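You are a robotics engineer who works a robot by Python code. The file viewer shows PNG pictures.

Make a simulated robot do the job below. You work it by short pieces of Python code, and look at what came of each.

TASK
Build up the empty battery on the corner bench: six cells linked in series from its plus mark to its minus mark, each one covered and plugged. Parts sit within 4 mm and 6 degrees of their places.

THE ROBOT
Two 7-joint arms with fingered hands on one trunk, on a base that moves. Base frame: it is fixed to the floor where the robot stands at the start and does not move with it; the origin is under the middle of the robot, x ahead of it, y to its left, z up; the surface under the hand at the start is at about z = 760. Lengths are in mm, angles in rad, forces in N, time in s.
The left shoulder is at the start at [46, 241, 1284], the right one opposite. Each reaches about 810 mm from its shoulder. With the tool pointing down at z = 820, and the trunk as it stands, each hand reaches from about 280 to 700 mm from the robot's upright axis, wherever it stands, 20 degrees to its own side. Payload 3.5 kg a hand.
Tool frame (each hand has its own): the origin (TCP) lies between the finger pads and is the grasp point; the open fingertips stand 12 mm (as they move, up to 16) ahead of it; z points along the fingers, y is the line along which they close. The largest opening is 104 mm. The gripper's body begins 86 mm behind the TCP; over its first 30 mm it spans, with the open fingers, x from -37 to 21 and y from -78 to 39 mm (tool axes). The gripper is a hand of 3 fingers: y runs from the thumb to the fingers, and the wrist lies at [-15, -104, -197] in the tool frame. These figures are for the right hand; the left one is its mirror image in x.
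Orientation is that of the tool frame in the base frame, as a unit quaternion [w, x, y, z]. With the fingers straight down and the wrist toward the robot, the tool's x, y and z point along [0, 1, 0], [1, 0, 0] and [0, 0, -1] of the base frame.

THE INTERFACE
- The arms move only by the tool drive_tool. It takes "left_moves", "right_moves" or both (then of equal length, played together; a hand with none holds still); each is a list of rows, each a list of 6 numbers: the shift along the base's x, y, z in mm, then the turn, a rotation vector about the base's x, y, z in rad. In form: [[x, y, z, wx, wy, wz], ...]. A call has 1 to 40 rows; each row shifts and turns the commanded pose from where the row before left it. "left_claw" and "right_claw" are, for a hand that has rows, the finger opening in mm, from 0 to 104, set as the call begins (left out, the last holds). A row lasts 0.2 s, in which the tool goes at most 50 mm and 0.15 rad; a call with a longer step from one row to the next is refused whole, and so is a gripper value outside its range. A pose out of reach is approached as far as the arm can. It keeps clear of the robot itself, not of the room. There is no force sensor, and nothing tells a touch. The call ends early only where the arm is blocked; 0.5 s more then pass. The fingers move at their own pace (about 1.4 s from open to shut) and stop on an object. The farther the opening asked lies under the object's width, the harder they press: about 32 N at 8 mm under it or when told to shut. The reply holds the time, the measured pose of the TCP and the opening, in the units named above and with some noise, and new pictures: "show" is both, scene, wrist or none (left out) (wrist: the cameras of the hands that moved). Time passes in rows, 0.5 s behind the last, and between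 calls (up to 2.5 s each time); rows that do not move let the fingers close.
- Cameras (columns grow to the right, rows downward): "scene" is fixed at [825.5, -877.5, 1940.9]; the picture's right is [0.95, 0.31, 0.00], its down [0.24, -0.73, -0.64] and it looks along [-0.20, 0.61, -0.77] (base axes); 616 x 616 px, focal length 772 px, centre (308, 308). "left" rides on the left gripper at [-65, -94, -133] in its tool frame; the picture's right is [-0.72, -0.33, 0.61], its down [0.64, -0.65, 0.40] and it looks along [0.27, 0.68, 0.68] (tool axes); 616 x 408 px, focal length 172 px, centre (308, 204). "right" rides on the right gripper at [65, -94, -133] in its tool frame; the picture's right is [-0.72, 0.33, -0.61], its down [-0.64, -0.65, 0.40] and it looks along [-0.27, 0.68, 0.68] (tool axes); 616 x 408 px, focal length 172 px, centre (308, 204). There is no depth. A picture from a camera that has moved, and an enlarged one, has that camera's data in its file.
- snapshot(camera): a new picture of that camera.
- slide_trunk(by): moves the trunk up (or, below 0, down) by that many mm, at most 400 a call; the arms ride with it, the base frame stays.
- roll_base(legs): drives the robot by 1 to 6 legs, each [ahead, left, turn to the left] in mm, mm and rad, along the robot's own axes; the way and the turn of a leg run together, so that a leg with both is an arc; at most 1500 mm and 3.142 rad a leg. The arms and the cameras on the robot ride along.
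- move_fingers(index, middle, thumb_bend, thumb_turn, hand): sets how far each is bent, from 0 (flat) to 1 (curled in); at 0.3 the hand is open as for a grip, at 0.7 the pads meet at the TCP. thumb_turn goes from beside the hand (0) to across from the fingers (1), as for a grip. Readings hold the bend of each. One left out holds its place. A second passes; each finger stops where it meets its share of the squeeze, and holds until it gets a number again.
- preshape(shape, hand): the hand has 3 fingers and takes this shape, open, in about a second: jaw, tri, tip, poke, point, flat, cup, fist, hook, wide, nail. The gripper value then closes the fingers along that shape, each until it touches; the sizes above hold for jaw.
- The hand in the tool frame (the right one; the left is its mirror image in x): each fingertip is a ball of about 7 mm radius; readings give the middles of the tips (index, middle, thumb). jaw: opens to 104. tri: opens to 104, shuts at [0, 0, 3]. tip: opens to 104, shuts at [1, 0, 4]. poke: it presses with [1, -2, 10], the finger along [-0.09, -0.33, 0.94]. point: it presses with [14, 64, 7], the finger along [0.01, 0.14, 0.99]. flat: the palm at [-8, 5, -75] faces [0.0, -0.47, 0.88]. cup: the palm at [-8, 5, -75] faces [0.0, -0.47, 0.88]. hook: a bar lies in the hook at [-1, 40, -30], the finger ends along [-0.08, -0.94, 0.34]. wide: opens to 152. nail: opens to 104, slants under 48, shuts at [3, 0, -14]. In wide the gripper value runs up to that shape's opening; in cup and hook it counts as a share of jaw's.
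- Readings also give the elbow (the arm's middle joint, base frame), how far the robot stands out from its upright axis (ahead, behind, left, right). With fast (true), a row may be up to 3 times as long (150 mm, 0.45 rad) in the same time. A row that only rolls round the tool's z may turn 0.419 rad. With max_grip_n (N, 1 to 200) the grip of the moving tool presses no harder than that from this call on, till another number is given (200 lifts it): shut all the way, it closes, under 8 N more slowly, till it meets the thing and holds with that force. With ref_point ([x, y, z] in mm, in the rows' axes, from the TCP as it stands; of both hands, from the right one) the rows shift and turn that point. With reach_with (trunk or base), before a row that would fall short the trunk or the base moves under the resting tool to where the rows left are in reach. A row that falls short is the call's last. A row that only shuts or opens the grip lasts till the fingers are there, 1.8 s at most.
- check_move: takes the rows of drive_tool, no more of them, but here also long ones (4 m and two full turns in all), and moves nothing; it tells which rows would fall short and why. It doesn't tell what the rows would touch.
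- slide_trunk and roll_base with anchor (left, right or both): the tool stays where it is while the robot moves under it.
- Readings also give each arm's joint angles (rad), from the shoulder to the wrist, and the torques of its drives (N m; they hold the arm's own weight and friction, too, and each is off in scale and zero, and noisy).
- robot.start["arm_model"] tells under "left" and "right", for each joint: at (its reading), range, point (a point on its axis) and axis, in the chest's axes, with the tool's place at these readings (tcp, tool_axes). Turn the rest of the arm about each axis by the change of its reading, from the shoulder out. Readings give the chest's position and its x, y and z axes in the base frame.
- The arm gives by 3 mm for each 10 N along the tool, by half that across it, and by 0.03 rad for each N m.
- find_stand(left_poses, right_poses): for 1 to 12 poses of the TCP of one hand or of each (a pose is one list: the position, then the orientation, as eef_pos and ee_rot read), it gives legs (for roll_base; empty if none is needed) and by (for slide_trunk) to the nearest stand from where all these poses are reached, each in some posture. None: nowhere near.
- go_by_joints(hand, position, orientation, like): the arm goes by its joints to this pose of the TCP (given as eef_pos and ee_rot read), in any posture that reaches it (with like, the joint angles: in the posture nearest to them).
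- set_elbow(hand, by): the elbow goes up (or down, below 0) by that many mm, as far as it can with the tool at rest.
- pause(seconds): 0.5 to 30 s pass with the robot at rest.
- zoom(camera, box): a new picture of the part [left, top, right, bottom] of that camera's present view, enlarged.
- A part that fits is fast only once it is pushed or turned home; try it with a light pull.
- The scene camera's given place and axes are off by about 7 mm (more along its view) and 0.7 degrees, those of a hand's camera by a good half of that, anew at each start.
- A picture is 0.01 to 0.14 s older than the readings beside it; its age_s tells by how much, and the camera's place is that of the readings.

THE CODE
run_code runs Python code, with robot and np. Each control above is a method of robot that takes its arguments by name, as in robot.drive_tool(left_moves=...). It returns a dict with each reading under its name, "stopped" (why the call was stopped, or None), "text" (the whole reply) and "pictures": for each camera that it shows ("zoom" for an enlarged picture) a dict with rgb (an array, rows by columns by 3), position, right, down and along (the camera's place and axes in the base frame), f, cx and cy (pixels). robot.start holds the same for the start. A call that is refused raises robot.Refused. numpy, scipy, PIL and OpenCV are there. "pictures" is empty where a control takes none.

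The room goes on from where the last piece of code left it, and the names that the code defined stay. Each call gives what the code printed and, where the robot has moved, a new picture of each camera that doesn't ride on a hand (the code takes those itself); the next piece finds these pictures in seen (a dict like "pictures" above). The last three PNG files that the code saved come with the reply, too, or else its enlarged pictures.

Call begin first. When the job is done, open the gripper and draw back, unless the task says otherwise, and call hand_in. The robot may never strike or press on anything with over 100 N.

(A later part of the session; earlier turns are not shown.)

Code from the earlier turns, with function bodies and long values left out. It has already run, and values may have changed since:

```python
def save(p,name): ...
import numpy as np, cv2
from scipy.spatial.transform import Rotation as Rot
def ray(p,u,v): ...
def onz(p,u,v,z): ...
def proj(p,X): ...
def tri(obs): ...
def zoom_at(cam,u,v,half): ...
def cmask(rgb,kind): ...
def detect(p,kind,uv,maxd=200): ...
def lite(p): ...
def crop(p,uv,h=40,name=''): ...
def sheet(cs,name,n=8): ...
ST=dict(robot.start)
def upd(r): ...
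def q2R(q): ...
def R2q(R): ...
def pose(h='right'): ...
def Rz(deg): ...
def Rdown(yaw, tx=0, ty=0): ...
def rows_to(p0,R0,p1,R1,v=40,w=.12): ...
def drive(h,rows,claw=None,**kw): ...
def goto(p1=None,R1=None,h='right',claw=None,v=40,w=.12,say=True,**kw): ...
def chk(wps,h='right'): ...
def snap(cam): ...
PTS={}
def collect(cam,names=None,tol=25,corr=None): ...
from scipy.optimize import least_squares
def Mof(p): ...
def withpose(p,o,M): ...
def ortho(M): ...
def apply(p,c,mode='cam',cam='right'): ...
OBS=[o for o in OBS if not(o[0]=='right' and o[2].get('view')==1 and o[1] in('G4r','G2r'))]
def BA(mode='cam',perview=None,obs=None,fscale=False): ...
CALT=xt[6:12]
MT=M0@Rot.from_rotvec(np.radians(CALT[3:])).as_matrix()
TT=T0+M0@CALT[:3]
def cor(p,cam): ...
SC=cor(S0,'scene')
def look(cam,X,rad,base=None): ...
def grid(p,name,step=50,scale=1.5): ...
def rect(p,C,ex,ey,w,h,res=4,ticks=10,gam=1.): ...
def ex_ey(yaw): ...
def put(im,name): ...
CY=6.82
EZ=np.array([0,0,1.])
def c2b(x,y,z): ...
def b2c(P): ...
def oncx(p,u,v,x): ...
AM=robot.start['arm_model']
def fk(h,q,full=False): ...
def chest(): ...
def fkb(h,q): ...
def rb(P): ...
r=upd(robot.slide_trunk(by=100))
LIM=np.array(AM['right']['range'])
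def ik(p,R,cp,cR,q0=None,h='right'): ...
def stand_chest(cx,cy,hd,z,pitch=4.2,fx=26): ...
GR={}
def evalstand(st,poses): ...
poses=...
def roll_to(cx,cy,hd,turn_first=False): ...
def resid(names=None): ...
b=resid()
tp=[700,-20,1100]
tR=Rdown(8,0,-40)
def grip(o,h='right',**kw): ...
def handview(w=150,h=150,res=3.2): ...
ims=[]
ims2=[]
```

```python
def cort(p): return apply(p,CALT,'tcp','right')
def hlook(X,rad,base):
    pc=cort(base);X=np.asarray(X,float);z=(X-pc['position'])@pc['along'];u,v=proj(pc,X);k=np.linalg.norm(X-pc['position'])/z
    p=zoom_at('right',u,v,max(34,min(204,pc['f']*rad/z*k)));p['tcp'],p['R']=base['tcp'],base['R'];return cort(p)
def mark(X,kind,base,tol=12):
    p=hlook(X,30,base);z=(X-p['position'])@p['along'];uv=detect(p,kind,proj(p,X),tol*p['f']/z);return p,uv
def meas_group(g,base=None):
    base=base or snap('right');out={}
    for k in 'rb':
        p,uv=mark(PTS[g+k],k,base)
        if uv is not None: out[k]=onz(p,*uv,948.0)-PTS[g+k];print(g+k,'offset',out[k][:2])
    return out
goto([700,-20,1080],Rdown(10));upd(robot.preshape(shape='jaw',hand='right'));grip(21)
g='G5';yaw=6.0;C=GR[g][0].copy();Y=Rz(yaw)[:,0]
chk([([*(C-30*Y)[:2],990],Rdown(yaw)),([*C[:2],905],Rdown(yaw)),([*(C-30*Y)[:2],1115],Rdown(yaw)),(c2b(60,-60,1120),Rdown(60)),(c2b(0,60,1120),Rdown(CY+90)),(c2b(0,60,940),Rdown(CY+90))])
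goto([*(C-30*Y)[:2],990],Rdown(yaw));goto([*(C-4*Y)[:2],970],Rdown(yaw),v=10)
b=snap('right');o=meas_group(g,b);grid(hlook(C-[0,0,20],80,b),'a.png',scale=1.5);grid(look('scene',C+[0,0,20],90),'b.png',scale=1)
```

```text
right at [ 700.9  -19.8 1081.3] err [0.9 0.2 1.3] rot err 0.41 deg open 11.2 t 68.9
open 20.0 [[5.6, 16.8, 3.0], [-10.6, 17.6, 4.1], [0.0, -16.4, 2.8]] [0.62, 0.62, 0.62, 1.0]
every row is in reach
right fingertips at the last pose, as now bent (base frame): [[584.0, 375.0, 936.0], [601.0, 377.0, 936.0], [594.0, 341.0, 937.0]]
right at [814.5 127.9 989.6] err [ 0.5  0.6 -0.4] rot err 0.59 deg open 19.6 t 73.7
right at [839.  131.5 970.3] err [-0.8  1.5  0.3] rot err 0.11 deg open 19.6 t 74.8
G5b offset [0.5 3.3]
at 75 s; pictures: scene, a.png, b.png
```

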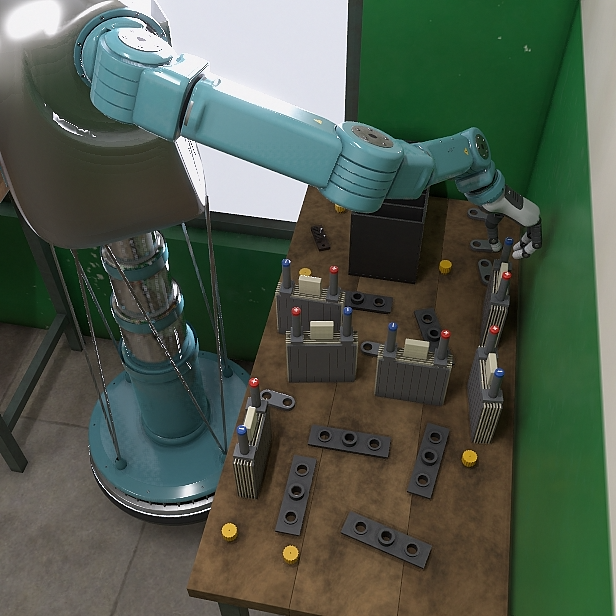

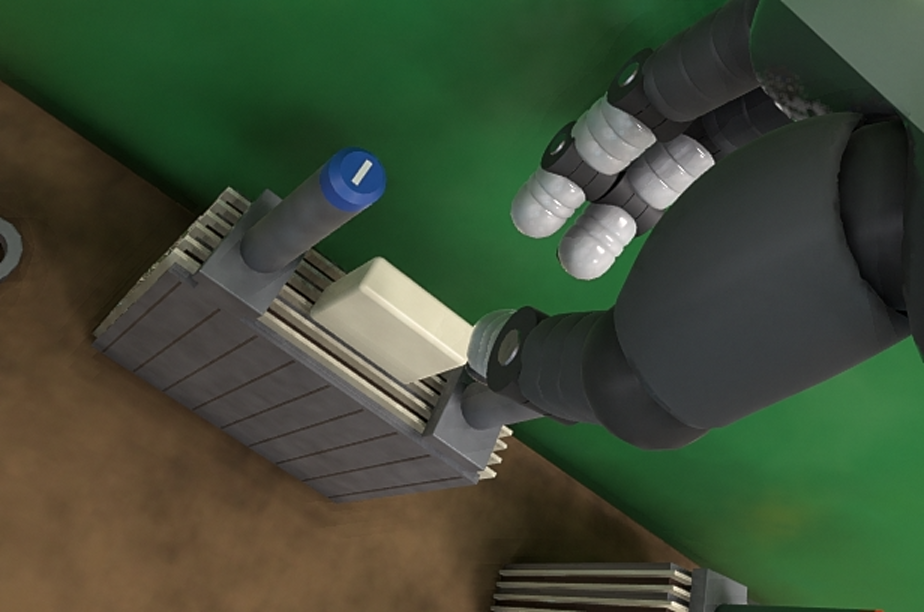

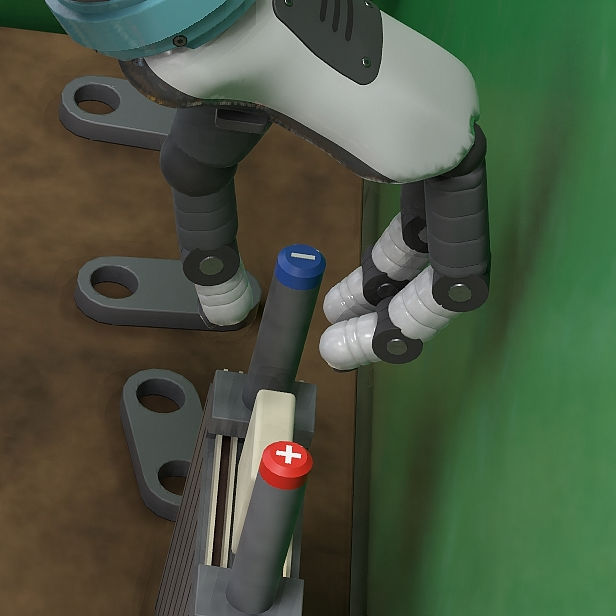

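```python
pa_,pb_=cort(b),cor(b,'right');print(pa_['position'],pb_['position'],np.degrees(Rot.from_matrix(Mof(pa_)@Mof(pb_).T).as_rotvec()).round(2).tolist())
b=resid()
cp,cR=chest();p,R=fk('right',ST['right_joint angles']);print('fk',cp+cR@p,ST['right_eef_pos'],ST['right_joint angles'],ST['robot x, y, heading'])
for k in 'rb':
    p=look('scene',PTS['G5'+k],30);uv=detect(p,k,proj(p,PTS['G5'+k]),40);print(onz(p,*uv,948.2)-PTS['G5'+k])
for i in range(3):
    drive('right',[[0,0,1,0,0,0],[0,0,-1,0,0,0]]);b=snap('right');print(ST['right_eef_pos'],cort(b)['position'],cor(b,'right')['position']);meas_group('G5',b)
```

```text
[ 736.6  191.1 1106. ] [ 737.   187.9 1107. ] [0.01, 0.06, -0.07]
G5b [1.7 0.1]; G6r [ 1.5 -0.7]; G6b [ 1.7 -1.1]; PBy [1.7 0.5]; PDy [ 1.7 -0.5]; 
fk [839.9 130.1 970.6] [839.0, 131.5, 970.3] [1.239, 0.702, -1.717, 1.162, 0.724, -0.955, 1.522] [161.2, 12.8, 0.735]
[-0.1 -0.   0. ]
[-0.  0. -0.]
[838.7, 131.5, 970.6] [ 736.1  190.9 1106.2] [ 736.4  187.7 1107.1]
G5b offset [0.4 3.2]
[839.4, 131.4, 970.7] [ 736.8  190.8 1106.3] [ 737.1  187.6 1107.3]
G5b offset [0.4 3.2]
[839.4, 131.2, 970.6] [ 736.8  190.6 1106.2] [ 737.1  187.5 1107.2]
G5b offset [0.5 3.2]
at 77 s; pictures: scene, 404_zoom.png, 407_zoom.png, 408_zoom.png
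```

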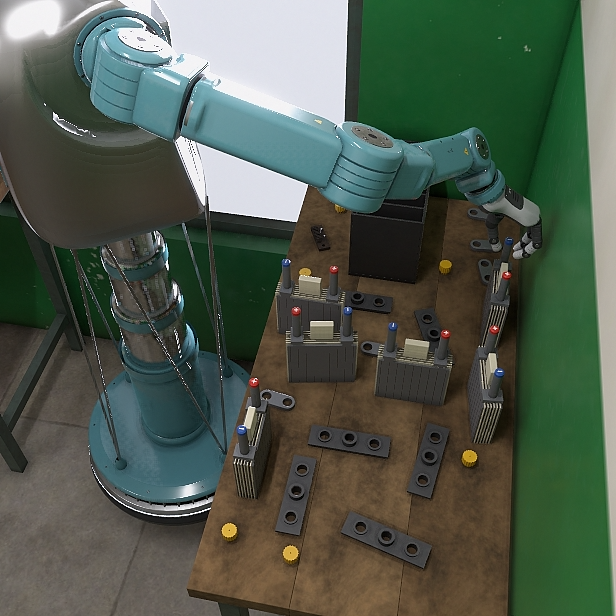

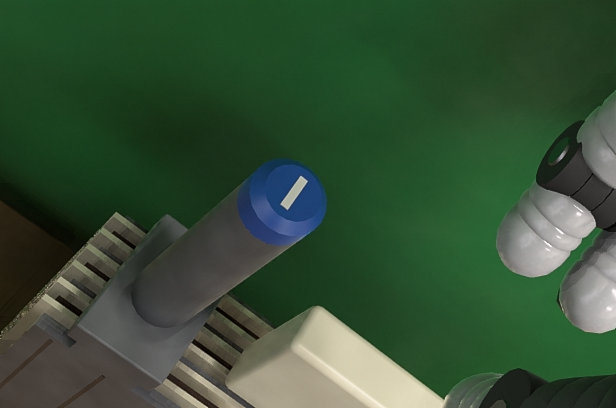

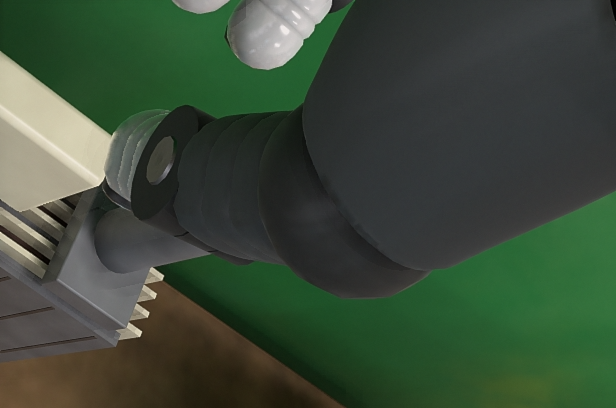

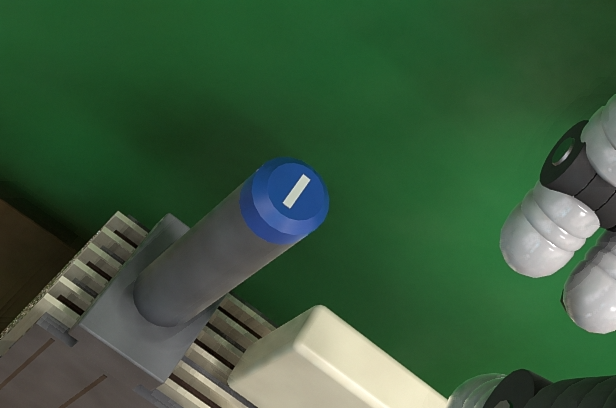

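```python
LM={n:PTS[n].copy() for n in PTS}
LOC={}
def locate(maxn=7,say=True,skip=(),extra=None):
    """true pose of the right hand from landmarks; sets LOC"""
    b=snap('right');pa_,pb_=cort(b),cor(b,'right')
    o0=(pa_['position']+pb_['position'])/2;M0_=ortho(Mof(pa_)+Mof(pb_));pc=withpose(b,o0,M0_)
    cand=[]
    for n,X in LM.items():
        if n[:2] in skip or n in skip: continue
        z=(X-o0)@pc['along']
        if z<50: continue
        u,v=proj(pc,X)
        if 12<u<604 and 12<v<396 and not(u>375 and v>175) and np.linalg.norm(X-o0)<600: cand.append((np.linalg.norm(X-o0),n))
    obs=[]
    for d,n in sorted(cand):
        X=LM[n];z=(X-o0)@pc['along'];u,v=proj(pc,X);p=withpose(zoom_at('right',u,v,max(34,min(100,172*35/z))),o0,M0_)
        uv=detect(p,n[-1],proj(p,X),10*p['f']/z)
        if uv is None: continue
        if np.linalg.norm(np.cross(X-o0,ray(p,*uv)[1]))>5: continue
        obs.append((n,X,np.array([(uv[0]-p['cx'])/p['f'],(uv[1]-p['cy'])/p['f']])))
        if len(obs)>=maxn: break
    def res(x,raw=False):
        M=Rot.from_rotvec(np.radians(x[3:])).as_matrix()@M0_;out=[]
        for n,X,nu in obs:
            c=M.T@(X-o0-x[:3]);out.append(c[:2]-nu*c[2])
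        out=np.array(out).reshape(-1,2)
        return out if raw else np.r_[(out*W[:,None]).ravel()/.15,x[:3]/1.,x[3:]/.07]
    W=np.ones(len(obs));x=np.zeros(6)
    for it in range(4):
        x=least_squares(res,x).x;e=np.linalg.norm(res(x,True),axis=1);W=1/(1+(e/.5)**2)
    o=o0+x[:3];M=Rot.from_rotvec(np.radians(x[3:])).as_matrix()@M0_;R=M@MT.T
    LOC.update(o=o,M=M,R=R,p=o-R@TT,b=withpose(b,o,M),n=len(obs))
    if say: print('loc',b2c(LOC['p']),'vs reading',LOC['p']-pose()[0],'marks',' '.join('%s:%.1f'%(a[0],ee) for a,ee in zip(obs,e)))
    return LOC['p'],R
def hl(X,rad):
    pc=LOC['b'];X=np.asarray(X,float);z=(X-pc['position'])@pc['along'];u,v=proj(pc,X);k=np.linalg.norm(X-pc['position'])/z
    return withpose(zoom_at('right',u,v,max(34,min(204,pc['f']*rad/z*k))),LOC['o'],LOC['M'])
def rel(d=(0,0,0),rv=(0,0,0),v=20,w=.1,claw=None,**kw):
    d=np.array(d,float);rv=np.array(rv,float);n=max(1,int(np.ceil(max(np.linalg.norm(d)/v,np.linalg.norm(rv)/w))))
    return drive('right',[[float(a) for a in np.r_[d/n,rv/n]]]*n,claw,**kw)
def servo(p1,R1,v=15,**kw):
    """move from the located true pose to p1,R1"""
    return rel(np.array(p1)-LOC['p'],Rot.from_matrix(R1@LOC['R'].T).as_rotvec(),v,**kw)
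locate();tgt=np.array([*(C-1.5*Y)[:2],935.]);servo(tgt,Rdown(yaw));locate();print('err',LOC['p']-tgt)
print('tab top',tri([(hl(C,80),0,0),(SC,0,0)])[1] if 0 else '')
pz=hl([*C[:2],915],50);ps=look('scene',[*C[:2],930],60);put(np.hstack([cv2.resize(pz['rgb'],(930,616)),ps['rgb']]),'a.png')
```

```text
loc [ 217.9 -197.2  971.1] vs reading [-0.6 -3.2  0.5] marks G5b:0.1 PBy:0.2 PDy:0.0
loc [ 221.8 -195.2  935.4] vs reading [-1.3 -2.1  1.2] marks G5b:0.1 PBy:0.1 PDy:0.0
err [0.1 0.1 0.4]
tab top
at 78 s; pictures: scene, a.png
```

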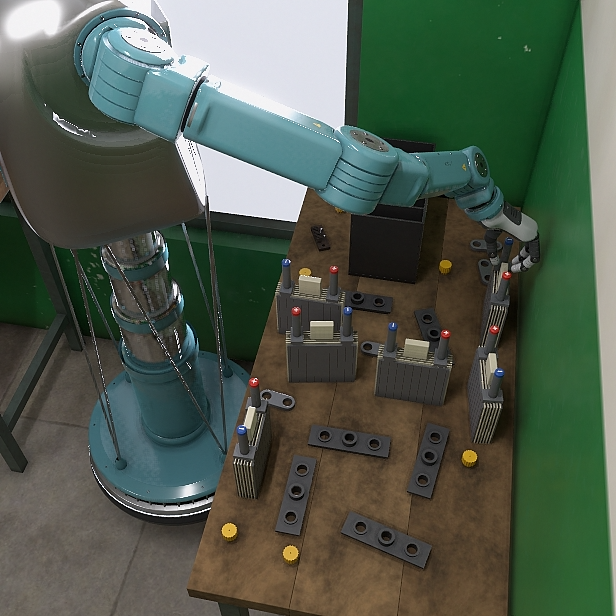

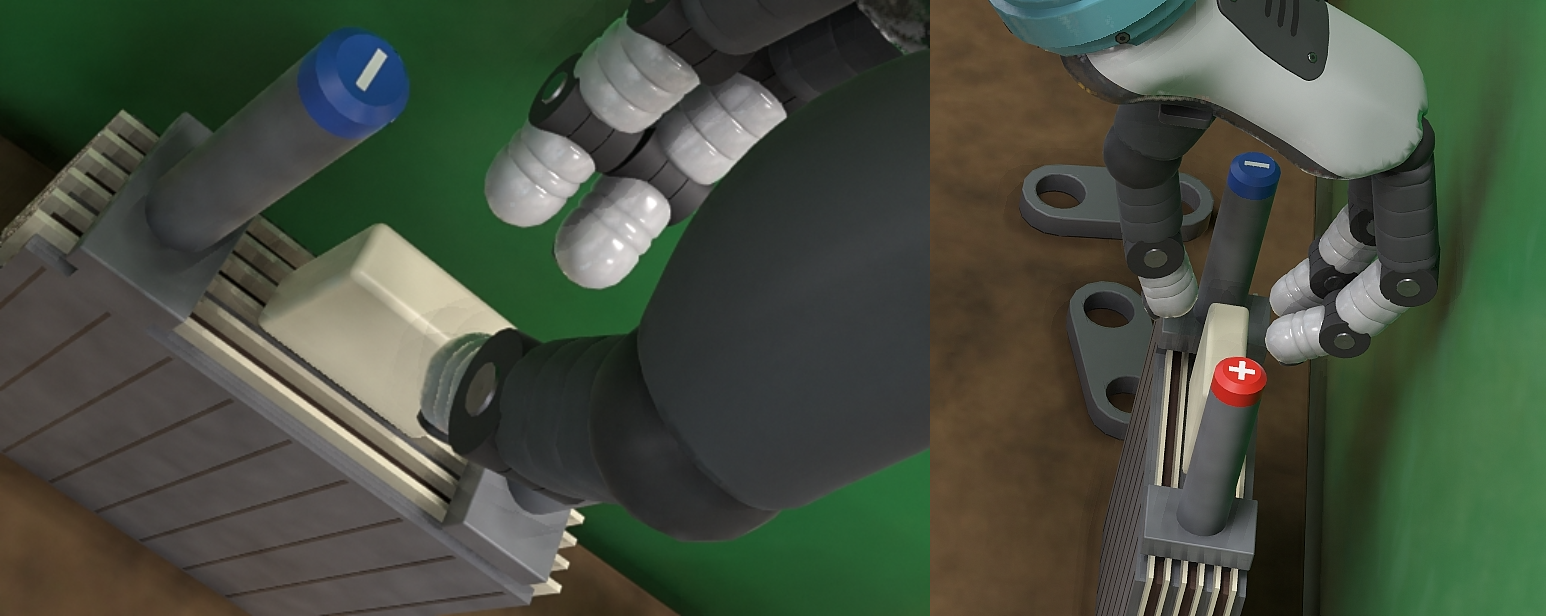

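```python
k=930/616
for n,a,b_ in[('middle',(597,243),(1286-930,344)),('index',(525,186),(1288-930,297)),('tabcorner far',(382,224),(1247-930,305)),('tabcorner near',(348,272),(1208-930,305))]:
    X,e=tri([(pz,a[0]/k,a[1]/k),(ps,*b_)]);print(n,X,e,'tool',LOC['R'].T@(X-LOC['p']),'grp',Rz(yaw).T@(X-C))
print(ST['right_fingertips'])
tgt=np.array([*(C-1.0*Y)[:2],907.]);servo(tgt,Rdown(yaw),v=7);locate();print('err',LOC['p']-tgt)
pz=hl([*C[:2],915],50);ps=look('scene',[*C[:2],920],60);put(np.hstack([cv2.resize(pz['rgb'],(930,616)),ps['rgb']]),'a.png');print(ST['right_joint torques'])
```

```text
middle [860.4 121.4 929.8] [1.2, 1.2] tool [-10.9  16.9   5.5] grp [ 15.6 -10.7 -18.4]
index [857.5 138.7 931.3] [0.5, 0.5] tool [ 6.6 15.9  4. ] grp [ 14.5   6.8 -16.9]
tabcorner far [846.5 150.1 912.4] [0.2, 0.2] tool [19.2  6.1 23. ] grp [  4.7  19.3 -35.8]
tabcorner near [835.9 149.2 910.2] [0.5, 0.5] tool [19.4 -4.4 25.1] grp [ -5.9  19.5 -38. ]
[[6.5, 18.5, 4.0], [-10.6, 17.6, 4.1], [0.0, -18.1, 3.2]]
loc [ 222.1 -195.4  906.4] vs reading [-0.4 -2.7  0. ] marks G5b:0.0 PBy:0.1
err [-0.1 -0.1 -0.6]
[13.47, 3.27, 2.75, -0.01, -0.51, 0.16, 0.13]
at 79 s; pictures: scene, a.png
```

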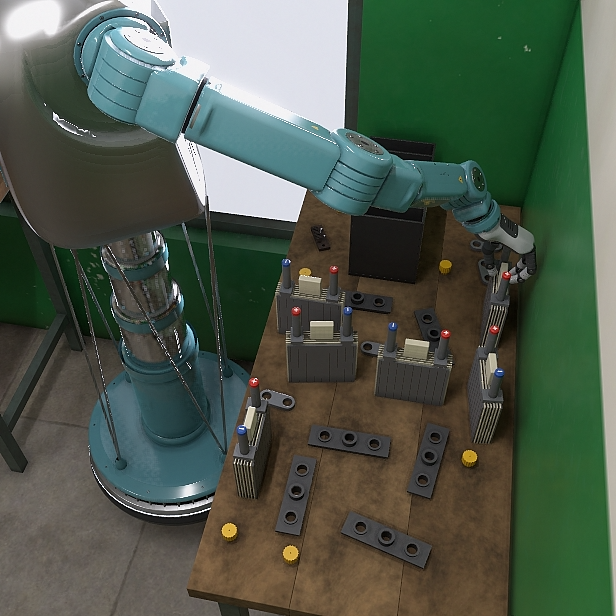

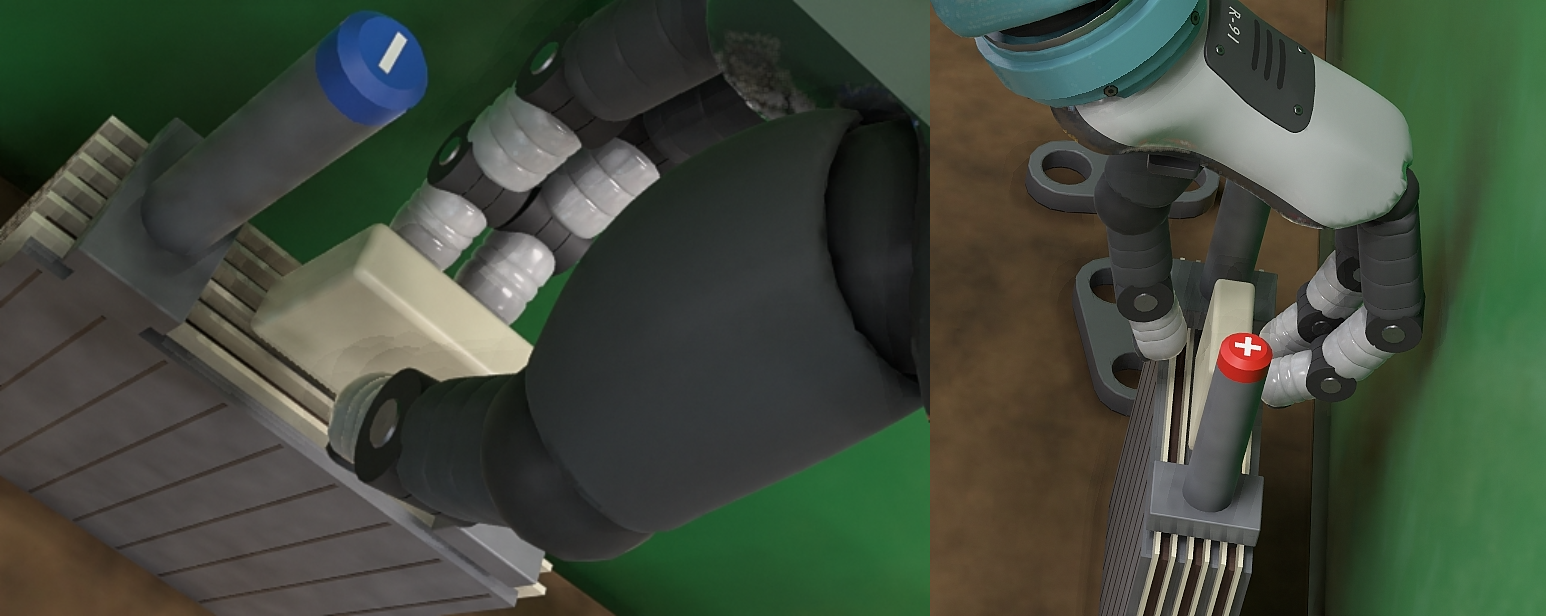

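```python
def tq(n=4):
    return np.mean([upd(robot.pause(seconds=.5))['right_joint torques'] for i in range(n)],0)
def box_edges(x,y,z0,z1):
    c=[np.array([a*x,b*y,z]) for z in(z0,z1) for a,b in((1,1),(1,-1),(-1,-1),(-1,1))]
    return [(c[i],c[(i+1)%4]) for i in range(4)]+[(c[4+i],c[4+(i+1)%4]) for i in range(4)]+[(c[i],c[i+4]) for i in range(4)]
def circ(cx,cy,z,r,n=24):
    a=np.linspace(0,2*np.pi,n+1);P=np.stack([cx+r*np.cos(a),cy+r*np.sin(a),np.full(n+1,z)],1);return list(zip(P[:-1],P[1:]))
GM=box_edges(60,15,-187.7,-79)+circ(43,0,0,5)+circ(-43,0,0,5)
def draw(p,edges,P=np.zeros(3),R=np.eye(3),col=(0,255,0),im=None,s=1.5,gam=1):
    if im is None: im=cv2.resize((255*(p['rgb']/255.)**gam).astype(np.uint8),None,fx=s,fy=s,interpolation=cv2.INTER_CUBIC)
    for a,b in edges:
        A,B=[(proj(p,P+R@c)*s-.5)*16 for c in(a,b)]
        if max(abs(A).max(),abs(B).max())<1e6: cv2.line(im,tuple(int(v) for v in A),tuple(int(v) for v in B),col,1,cv2.LINE_AA,4)
    return im
pre=hl([*C[:2],840],110);im0=draw(pre,GM,C,Rz(GR[g][1]))
LM.pop('G5r');LM.pop('G5b')
grip(0,max_grip_n=40);t0=tq();p0=LOC['p'].copy()
rel([0,0,8],v=3);t1=tq();print(ST['right_opening'],ST['right_fingertips'],(t1-t0).round(2).tolist())
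locate();pz=hl([*C[:2],848],110);im1=draw(pz,GM,C+LOC['p']-p0,Rz(GR[g][1]));put(np.vstack([im0,im1]),'a.png')
```

```text
open 6.6 [[5.5, 9.5, 3.8], [-9.7, 11.0, 4.2], [0.5, -10.3, 1.5]] [0.68, 0.67, 0.67, 1.0]
5.9 [[5.5, 9.5, 3.8], [-9.7, 11.0, 4.2], [0.4, -10.0, 1.7]] [7.81, 1.37, 3.05, -1.03, -1.27, 0.17, 0.12]
loc [ 222.5 -195.3  908.2] vs reading [-1.  -1.6 -0.5] marks PBy:0.0
at 86 s; pictures: scene, a.png
```

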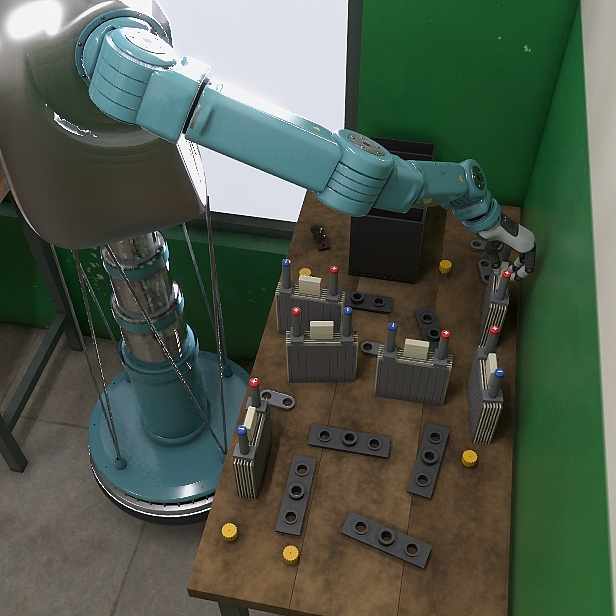

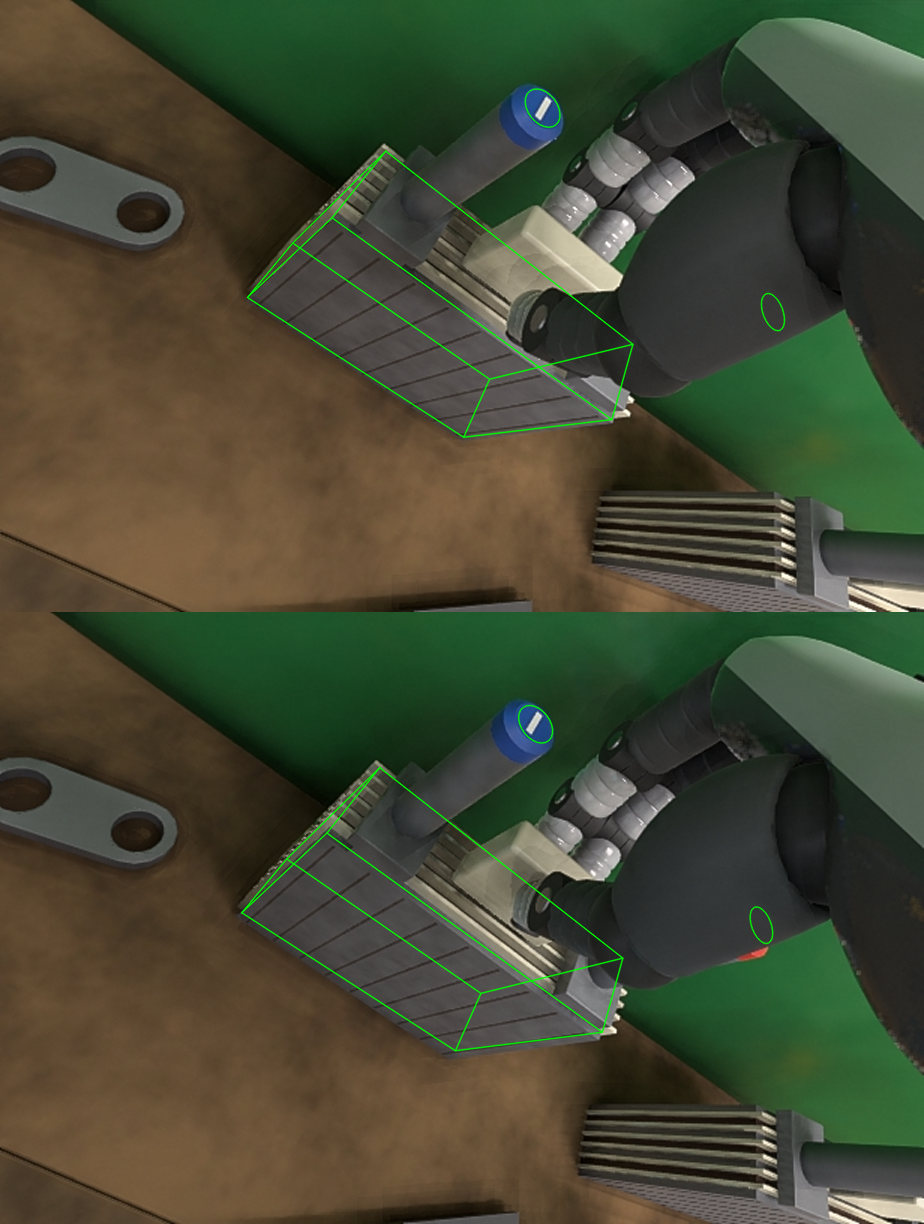

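```python
def jac():
    cp,cR=chest();p,R,pts,axs=fk('right',ST['right_joint angles'],True)
    return np.vstack([cR@np.cross(axs,p-pts).T/1000,cR@axs.T])
def force(dt):
    J=jac()[:3];w=np.array([1,1,1,1,3,3,3.]);return -np.linalg.lstsq(J.T*w[:,None],dt*w,rcond=None)[0]
print('force on hand',force(t1-t0))
def red_scene(X):
    p=look('scene',X,30);uv=detect(p,'r',proj(p,X),60);return p,uv
def tool_pic(base=None):
    b=base or snap('right');return withpose(b,TT,MT)
def tl(X,rad):
    pc=tool_pic();X=np.asarray(X,float);z=(X-TT)@pc['along'];u,v=proj(pc,X);k=np.linalg.norm(X-TT)/z
    return withpose(zoom_at('right',u,v,max(34,min(204,pc['f']*rad/z*k))),TT,MT)
def post_in_tool(kind):
    X=np.array([43,0,-41.]);p=tl(X,25);uv=detect(p,kind,proj(p,X),200)
    if uv is None: return None
    o,d=ray(p,*uv);return o+d*(43-o[0])/d[0]
print(post_in_tool('b'),ST['right_eef_pos'])
for i in range(2):
    rel([0,0,3],v=3);t2=tq(2);print(force(t2-t0),ST['right_opening'],ST['right_fingertips'],post_in_tool('b'),ST['right_eef_pos'])
    p,uv=red_scene(PTS['G5r']);print('red post', uv-proj(p,PTS['G5r']),'px; px per mm up',proj(p,PTS['G5r']+EZ)-proj(p,PTS['G5r']))
ps=look('scene',[*C[:2],860],110);pz=tl([0,0,10],45);put(np.hstack([cv2.resize(pz['rgb'],(930,616)),draw(ps,GM,C,Rz(GR[g][1]),s=1)]),'a.png')
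```

```text
force on hand [ -2.3  -0.2 -12.6]
[ 43.    2.5 -40.4] [844.1, 132.0, 908.7]
[ -1.7  -0.1 -13.7] 5.9 [[5.5, 9.5, 3.8], [-9.7, 11.0, 4.2], [0.4, -10.0, 1.7]] [ 43.    2.3 -40.6] [843.6, 131.8, 914.8]
red post [  3.4 -21.1] px; px per mm up [ 0.6 -2.4]
[ -1.6  -0.2 -13.2] 5.9 [[5.5, 9.5, 3.8], [-9.7, 11.0, 4.2], [0.4, -10.0, 1.7]] [ 43.    2.7 -40.1] [844.3, 131.9, 919.6]
red post [  5.8 -30.7] px; px per mm up [ 0.6 -2.4]
at 90 s; pictures: scene, a.png
```

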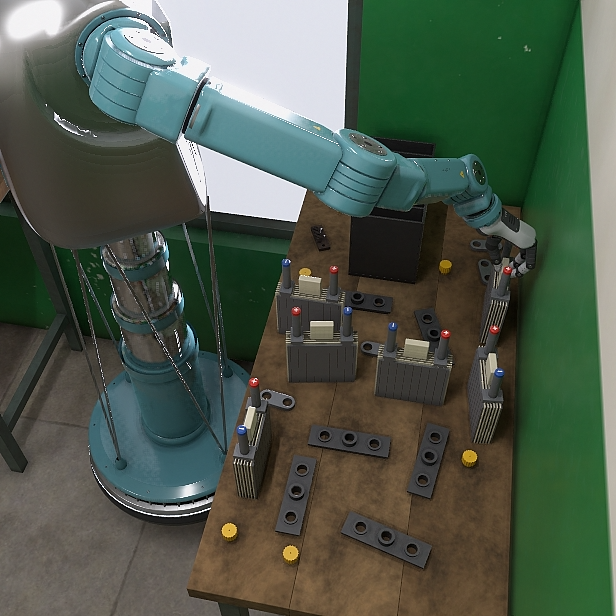

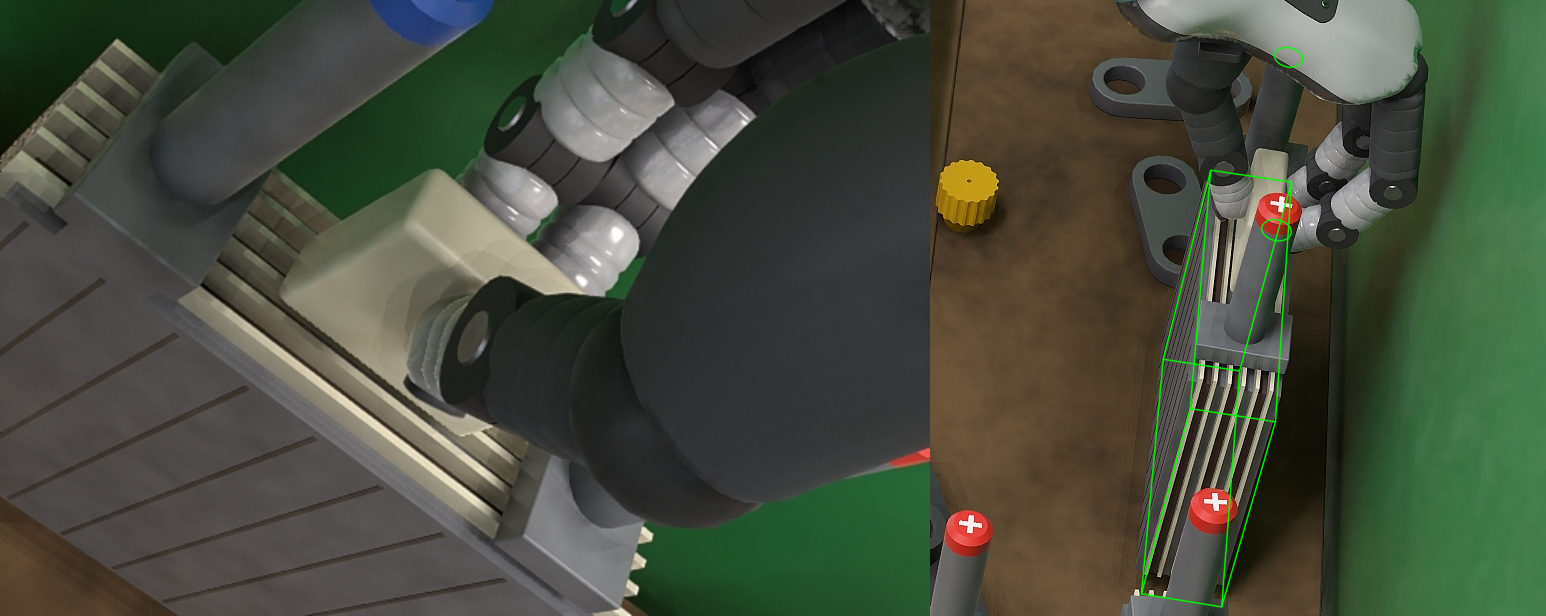

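```python
from scipy.ndimage import map_coordinates,gaussian_filter
def seg(a,b,n=12,t0=.08,t1=.92):
    a,b=np.array(a,float),np.array(b,float);t=np.linspace(t0,t1,n)[:,None];d=(b-a)/np.linalg.norm(b-a);return a+t*(b-a),np.tile(d,(n,1))
def arc(cx,cy,z,r,n=24,a0=0,a1=360):
    a=np.radians(np.linspace(a0,a1,n,endpoint=(a1-a0)<360));return np.stack([cx+r*np.cos(a),cy+r*np.sin(a),np.full(n,z)],1),np.stack([-np.sin(a),np.cos(a),0*a],1)
def cat(*s): return np.vstack([a for a,b in s]),np.vstack([b for a,b in s])
def edgefit(views,P,R,sig=(3,3,3,3,3,3),pts=(),search=(4,2,1,.7),gam=.6,say=True):
    """views: list of (picture,(points,tangents)); pts: (picture,model point,uv). pose x: shift and turn in the model's axes"""
    P=np.array(P,float);x=np.zeros(6);sig=np.array(sig,float)
    def T(x): return P+R@x[:3],R@Rot.from_rotvec(np.radians(x[3:])).as_matrix()
    ims=[gaussian_filter(255*(p['rgb']/255.)**gam,(.8,.8,0)) for p,_ in views]
    for sr in search:
        M=[];Pc,Rc=T(x)
        for (p,(X,D)),im in zip(views,ims):
            W=Pc+X@Rc.T;uv=proj(p,W);t=proj(p,W+.1*D@Rc.T)-uv;t/=np.linalg.norm(t,axis=1)[:,None];n=np.stack([-t[:,1],t[:,0]],1)
            sc=p['f']/((W-p['position'])@p['along']);L=max(3,sr*sc.mean());s=np.arange(-L,L+.01,.25)
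            q=uv[:,None,None]+s[None,:,None,None]*n[:,None,None]+np.arange(-2,3)[None,None,:,None]*t[:,None,None]-.5
            pr=np.stack([map_coordinates(im[...,c],[q[...,1],q[...,0]],order=1,mode='nearest').mean(2) for c in range(3)],-1)
            gm=np.linalg.norm(pr[:,4:]-pr[:,:-4],axis=-1);ss=s[2:-2];gw=gm*np.exp(-.5*(ss/L)**2)
            j=gw.argmax(1);ok=(gm[np.arange(len(j)),j]>3)&(j>0)&(j<len(ss)-1)&(uv[:,0]>3)&(uv[:,1]>3)&(uv[:,0]<im.shape[1]-3)&(uv[:,1]<im.shape[0]-3)
            M.append((p,X[ok],(uv+ss[j][:,None]*n)[ok],n[ok],sc[ok]))
        def res(x,raw=False):
            Pc,Rc=T(x);r=np.concatenate([((proj(p,Pc+X@Rc.T)-m)*n).sum(1)/sc for p,X,m,n,sc in M]+[np.zeros(0)])
            if raw: return r
            e=[r*w/.3,x/sig]
            for p,X,uv in pts:
                W=Pc+Rc@X;e.append((proj(p,W)-uv)*((W-p['position'])@p['along'])/p['f']/.08)
            return np.concatenate(e)
        w=np.ones(len(res(x,True)))
        for it in range(5):
            x=least_squares(res,x).x;r=res(x,True);w=1/(1+(r/max(.25,sr/5))**2)
    if say: print('fit x',x.round(2).tolist(),'inliers %d/%d'%((abs(r)<.4).sum(),sum(len(v[1][0]) for v in views)),'med %.2f'%np.median(abs(r)))
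    return (*T(x),x,M)
def drawfit(M,i,P,R,edges,s=1.5,gam=.8):
    p,X,m,n,sc=M[i];im=draw(p,edges,P,R,s=s,gam=gam)
    for u,v in m: cv2.circle(im,(int(u*s),int(v*s)),1,(255,0,255),-1)
    return im
# group model in the tool: x = tool x, y = -tool y, z up; the face toward the camera is y=+15
RG=np.diag([1.,-1,-1])
GE=cat(seg([-60,15,-187.7],[60,15,-187.7],24),seg([-60,15,-187.7],[-60,15,-82],14),seg([60,15,-187.7],[60,15,-82],14))
def group_in_tool(kind,P0=(0,1,-40.5),R0=RG):
    p1=tl([43,0,-41.],25);uv=detect(p1,kind,proj(p1,[43,0,-41.]),200)
    p2=tl([0,-10,95],78)
    P,R,x,M=edgefit([(p2,GE)],P0,R0,sig=(2,1.5,3,3,3,3),pts=[(p1,np.array([43.,0,0]),uv)],search=(6,3,1.5,.8))
    return P,R,drawfit(M,0,P,R,GM)
print(post_in_tool('b'));upd(robot.pause(seconds=10));print(post_in_tool('b'),ST['right_opening'])
Pg,Rg,im=group_in_tool('b');put(im,'a.png');print(Pg,'bottom in tool',Pg+Rg@[0,0,-187.7])
```

```text
[ 43.    2.7 -40.1]
[ 43.    1.7 -40.9] 5.1
fit x [-0.13, -1.64, -1.94, 1.87, -2.24, 0.46] inliers 42/52 med 0.11
[ -0.1   2.6 -38.6] bottom in tool [  7.2  -3.5 148.9]
at 100 s; pictures: scene, a.png
```

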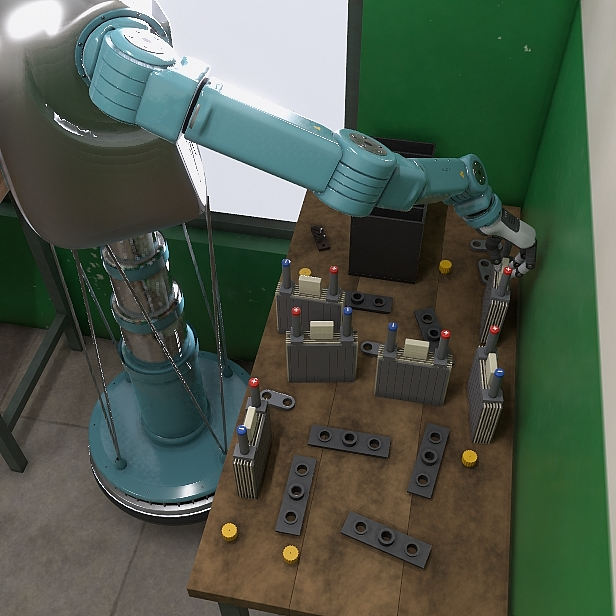

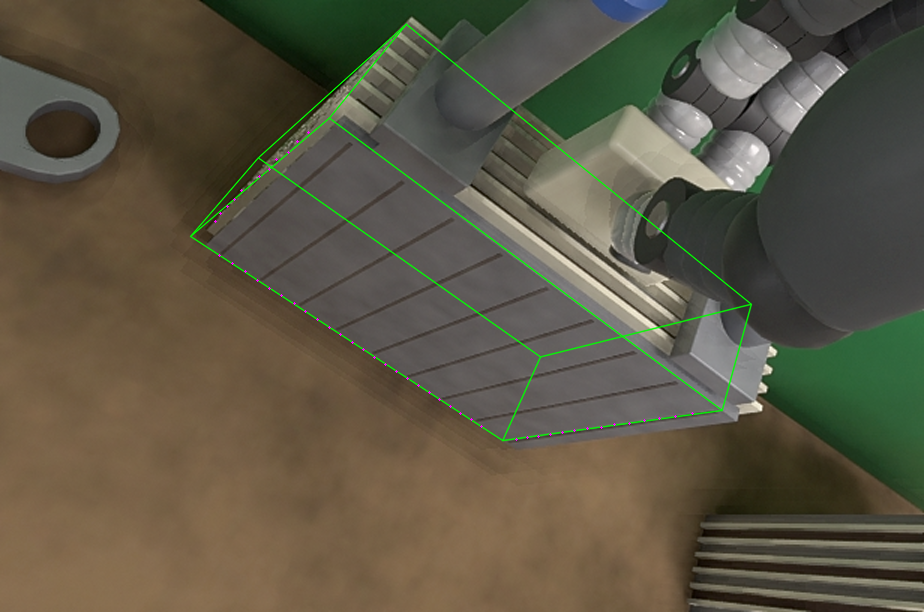

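```python
import inspect
def edgefit(views,P,R,sig=(3,3,3,3,3,3),pts=(),search=(4,2,1,.7),gam=.6,say=True):
    """views: list of (picture,(points,tangents)[,mode]); mode e: any edge, v: dark line, +: brighter to the left of the tangent, -: darker"""
    P=np.array(P,float);x=np.zeros(6);sig=np.array(sig,float)
    def T(x): return P+R@x[:3],R@Rot.from_rotvec(np.radians(x[3:])).as_matrix()
    ims=[gaussian_filter(255*(v[0]['rgb']/255.)**gam,(.8,.8,0)) for v in views]
    for sr in search:
        M=[];Pc,Rc=T(x)
        for v,im in zip(views,ims):
            p,(X,D)=v[:2];mode=v[2] if len(v)>2 else 'e'
            W=Pc+X@Rc.T;uv=proj(p,W);t=proj(p,W+.1*D@Rc.T)-uv;t/=np.linalg.norm(t,axis=1)[:,None];n=np.stack([t[:,1],-t[:,0]],1)
            sc=p['f']/((W-p['position'])@p['along']);L=max(2,sr*sc.mean());s=np.arange(-L-2.5,L+2.51,.25)
            q=uv[:,None,None]+s[None,:,None,None]*n[:,None,None]+np.arange(-2,3)[None,None,:,None]*t[:,None,None]-.5
            pr=np.stack([map_coordinates(im[...,c],[q[...,1],q[...,0]],order=1,mode='nearest').mean(2) for c in range(3)],-1);ss=s[10:-10]
            if mode=='v': gm=((pr[:,20:]+pr[:,:-20])/2-pr[:,10:-10]).mean(-1)
            elif mode=='e': gm=np.linalg.norm(pr[:,12:-8]-pr[:,8:-12],axis=-1)
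            else: gm=(pr[:,12:-8]-pr[:,8:-12]).mean(-1)*(1.7 if mode=='+' else -1.7)
            gw=gm*np.exp(-.5*(ss/L)**2)
            j=gw.argmax(1);ok=(gm[np.arange(len(j)),j]>2)&(j>0)&(j<len(ss)-1)&(uv[:,0]>3)&(uv[:,1]>3)&(uv[:,0]<im.shape[1]-3)&(uv[:,1]<im.shape[0]-3)
            M.append((p,X[ok],(uv+ss[j][:,None]*n)[ok],n[ok],sc[ok]))
        def res(x,raw=False):
            Pc,Rc=T(x);r=np.concatenate([((proj(p,Pc+X@Rc.T)-m)*n).sum(1)/sc for p,X,m,n,sc in M]+[np.zeros(0)])
            if raw: return r
            e=[r*w/.3,x/sig]
            for p,X,uv in pts:
                W=Pc+Rc@X;e.append((proj(p,W)-uv)*((W-p['position'])@p['along'])/p['f']/.08)
            return np.concatenate(e)
        w=np.ones(len(res(x,True)))
        for it in range(5):
            x=least_squares(res,x).x;r=res(x,True);w=1/(1+(r/max(.25,sr/5))**2)
    if say: print('fit x',x.round(2).tolist(),'inliers %d/%d'%((abs(r)<.4).sum(),sum(len(v[1][0]) for v in views)),'med %.2f'%np.median(abs(r)))
    return (*T(x),x,M)
def drawfit(M,i,P,R,edges,s=1.5,gam=.8):
    im=draw(M[i][0],edges,P,R,s=s,gam=gam)
    for p,X,m,n,sc in M:
        if p is M[i][0]:
            for u,v in m: cv2.circle(im,(int(u*s),int(v*s)),1,(255,0,255),-1)
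    return im
RIB=cat(*[seg([x,15,-185],[x,15,-85],8) for x in np.arange(-4,5)*13.85]);BOT=seg([-60,15,-187.7],[60,15,-187.7],30)
# check the model on the picture taken before the grip (known pose)
P_,R_,x_,M_=edgefit([(pre,RIB,'v'),(pre,BOT)],C,Rz(GR[g][1]+180),sig=(2,2,.3,.1,.1,1),search=(2,1,.7))
def group_in_tool(kind,P0=(0,1,-40.5),R0=RG):
    p1=tl([43,0,-41.],25);uv=detect(p1,kind,proj(p1,[43,0,-41.]),200)
    p2=tl([0,-10,95],78)
    P,R,x,M=edgefit([(p2,RIB,'v'),(p2,BOT)],P0,R0,sig=(2,1.5,3,3,3,3),pts=[(p1,np.array([43.,0,0]),uv)],search=(4,3,1.5,.8))
    print('in tool: top',P,'tab',P+R@[0,0,-44],'bottom',P+R@[0,0,-187.7])
    return P,R,drawfit(M,0,P,R,GM,s=1.2)
Pg,Rg,im=group_in_tool('b');put(im,'a.png')
```

```text
fit x [-0.48, 0.81, -0.25, 0.09, -0.02, 0.12] inliers 101/102 med 0.03
fit x [0.49, 1.33, 2.07, 0.61, -0.11, -0.24] inliers 83/102 med 0.07
in tool: top [  0.5  -0.3 -42.6] tab [ 0.6 -0.8  1.4] bottom [  0.8  -2.3 145.1]
at 100 s; pictures: a.png
```

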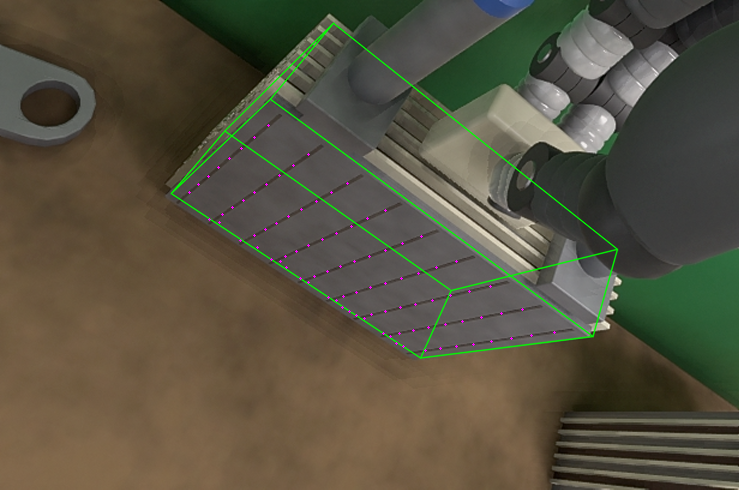

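```python
HT=15.6
RIB=cat(*[seg([x,HT,-185],[x,HT,-85],8) for x in np.arange(-4,5)*13.85]);BOT=seg([-60,HT,-187.7],[60,HT,-187.7],30);GM=box_edges(60,HT,-187.7,-79)+circ(43,0,0,5)+circ(-43,0,0,5)
def smooth_rows(d,rv,v=25,w=.07):
    d=np.array(d,float);rv=np.array(rv,float);n=max(2,int(np.ceil(1.57*max(np.linalg.norm(d)/v,np.linalg.norm(rv)/w))))
    s=np.diff((1-np.cos(np.linspace(0,np.pi,n+1)))/2);return [[float(a) for a in np.r_[d*k,rv*k]] for k in s]
def sgo(p1,R1=None,v=30,w=.09,say=True,check=True,**kw):
    p0,R0=pose();R1=R0 if R1 is None else R1;p1=np.array(p1,float)
    if check:
        t=robot.check_move(right_moves=rows_to(p0,R0,p1,R1,100,.3))['text']
        if not t.startswith('every row'): raise Exception(t)
    r=drive('right',smooth_rows(p1-p0,Rot.from_matrix(R1@R0.T).as_rotvec(),v,w),**kw)
    if say: print('at',b2c(pose()[0]),'err',pose()[0]-p1,'open',ST['right_opening'],'elbow',b2c(ST['right_elbow']).round())
    if r['stopped']: raise Exception(r['stopped'])
def grp_ok(kind):
    q=post_in_tool(kind);print('   post in tool',q,ST['right_opening']);assert q is not None and q[2]<-36
sgo([*(C-12*Y)[:2],960],Rdown(yaw),v=12);grp_ok('b')
sgo([*(C-40*Y)[:2],1120],Rdown(yaw));grp_ok('b')
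sgo(c2b(90,-100,1120),Rdown(CY+45));sgo(c2b(0,40,1115),Rdown(CY+90));grp_ok('b')
sgo(c2b(0,60,1098),Rdown(CY+90),v=10);upd(robot.pause(seconds=1.5))
locate();Pg,Rg,im=group_in_tool('b');put(im,'a.png');grid(LOC['b'],'b.png')
```

```text
at [ 211.3 -195.1  959.5] err [ 0.1  0.1 -0.5] open 5.1 elbow [ -21. -424. 1288.]
   post in tool [ 43.    1.7 -41. ] 5.1
at [ 181.9 -195.2 1120.8] err [-1.2 -0.5  0.8] open 5.1 elbow [ -10. -469. 1363.]
   post in tool [ 43.    2.6 -39.2] 5.1
at [  91.5  -98.7 1118.2] err [ 1.4  1.5 -1.8] open 5.1 elbow [  -7. -459. 1362.]
at [  -0.9   40.1 1116.9] err [-0.9 -0.   1.9] open 5.1 elbow [ -16. -341. 1352.]
   post in tool [ 43.    2.9 -38.9] 5.1
at [   0.6   58.8 1098.8] err [ 0.7 -1.1  0.8] open 5.1 elbow [ -22. -321. 1341.]
loc [   1.    57.8 1098.4] vs reading [ 0.6 -1.1 -0.3] marks PAy:0.0
fit x [0.58, 0.94, 0.56, 0.4, 0.27, -0.94] inliers 79/102 med 0.10
in tool: top [  0.6   0.1 -41.1] tab [ 0.4 -0.3  2.9] bottom [ -0.3  -1.3 146.6]
at 113 s; pictures: scene, a.png, b.png
```

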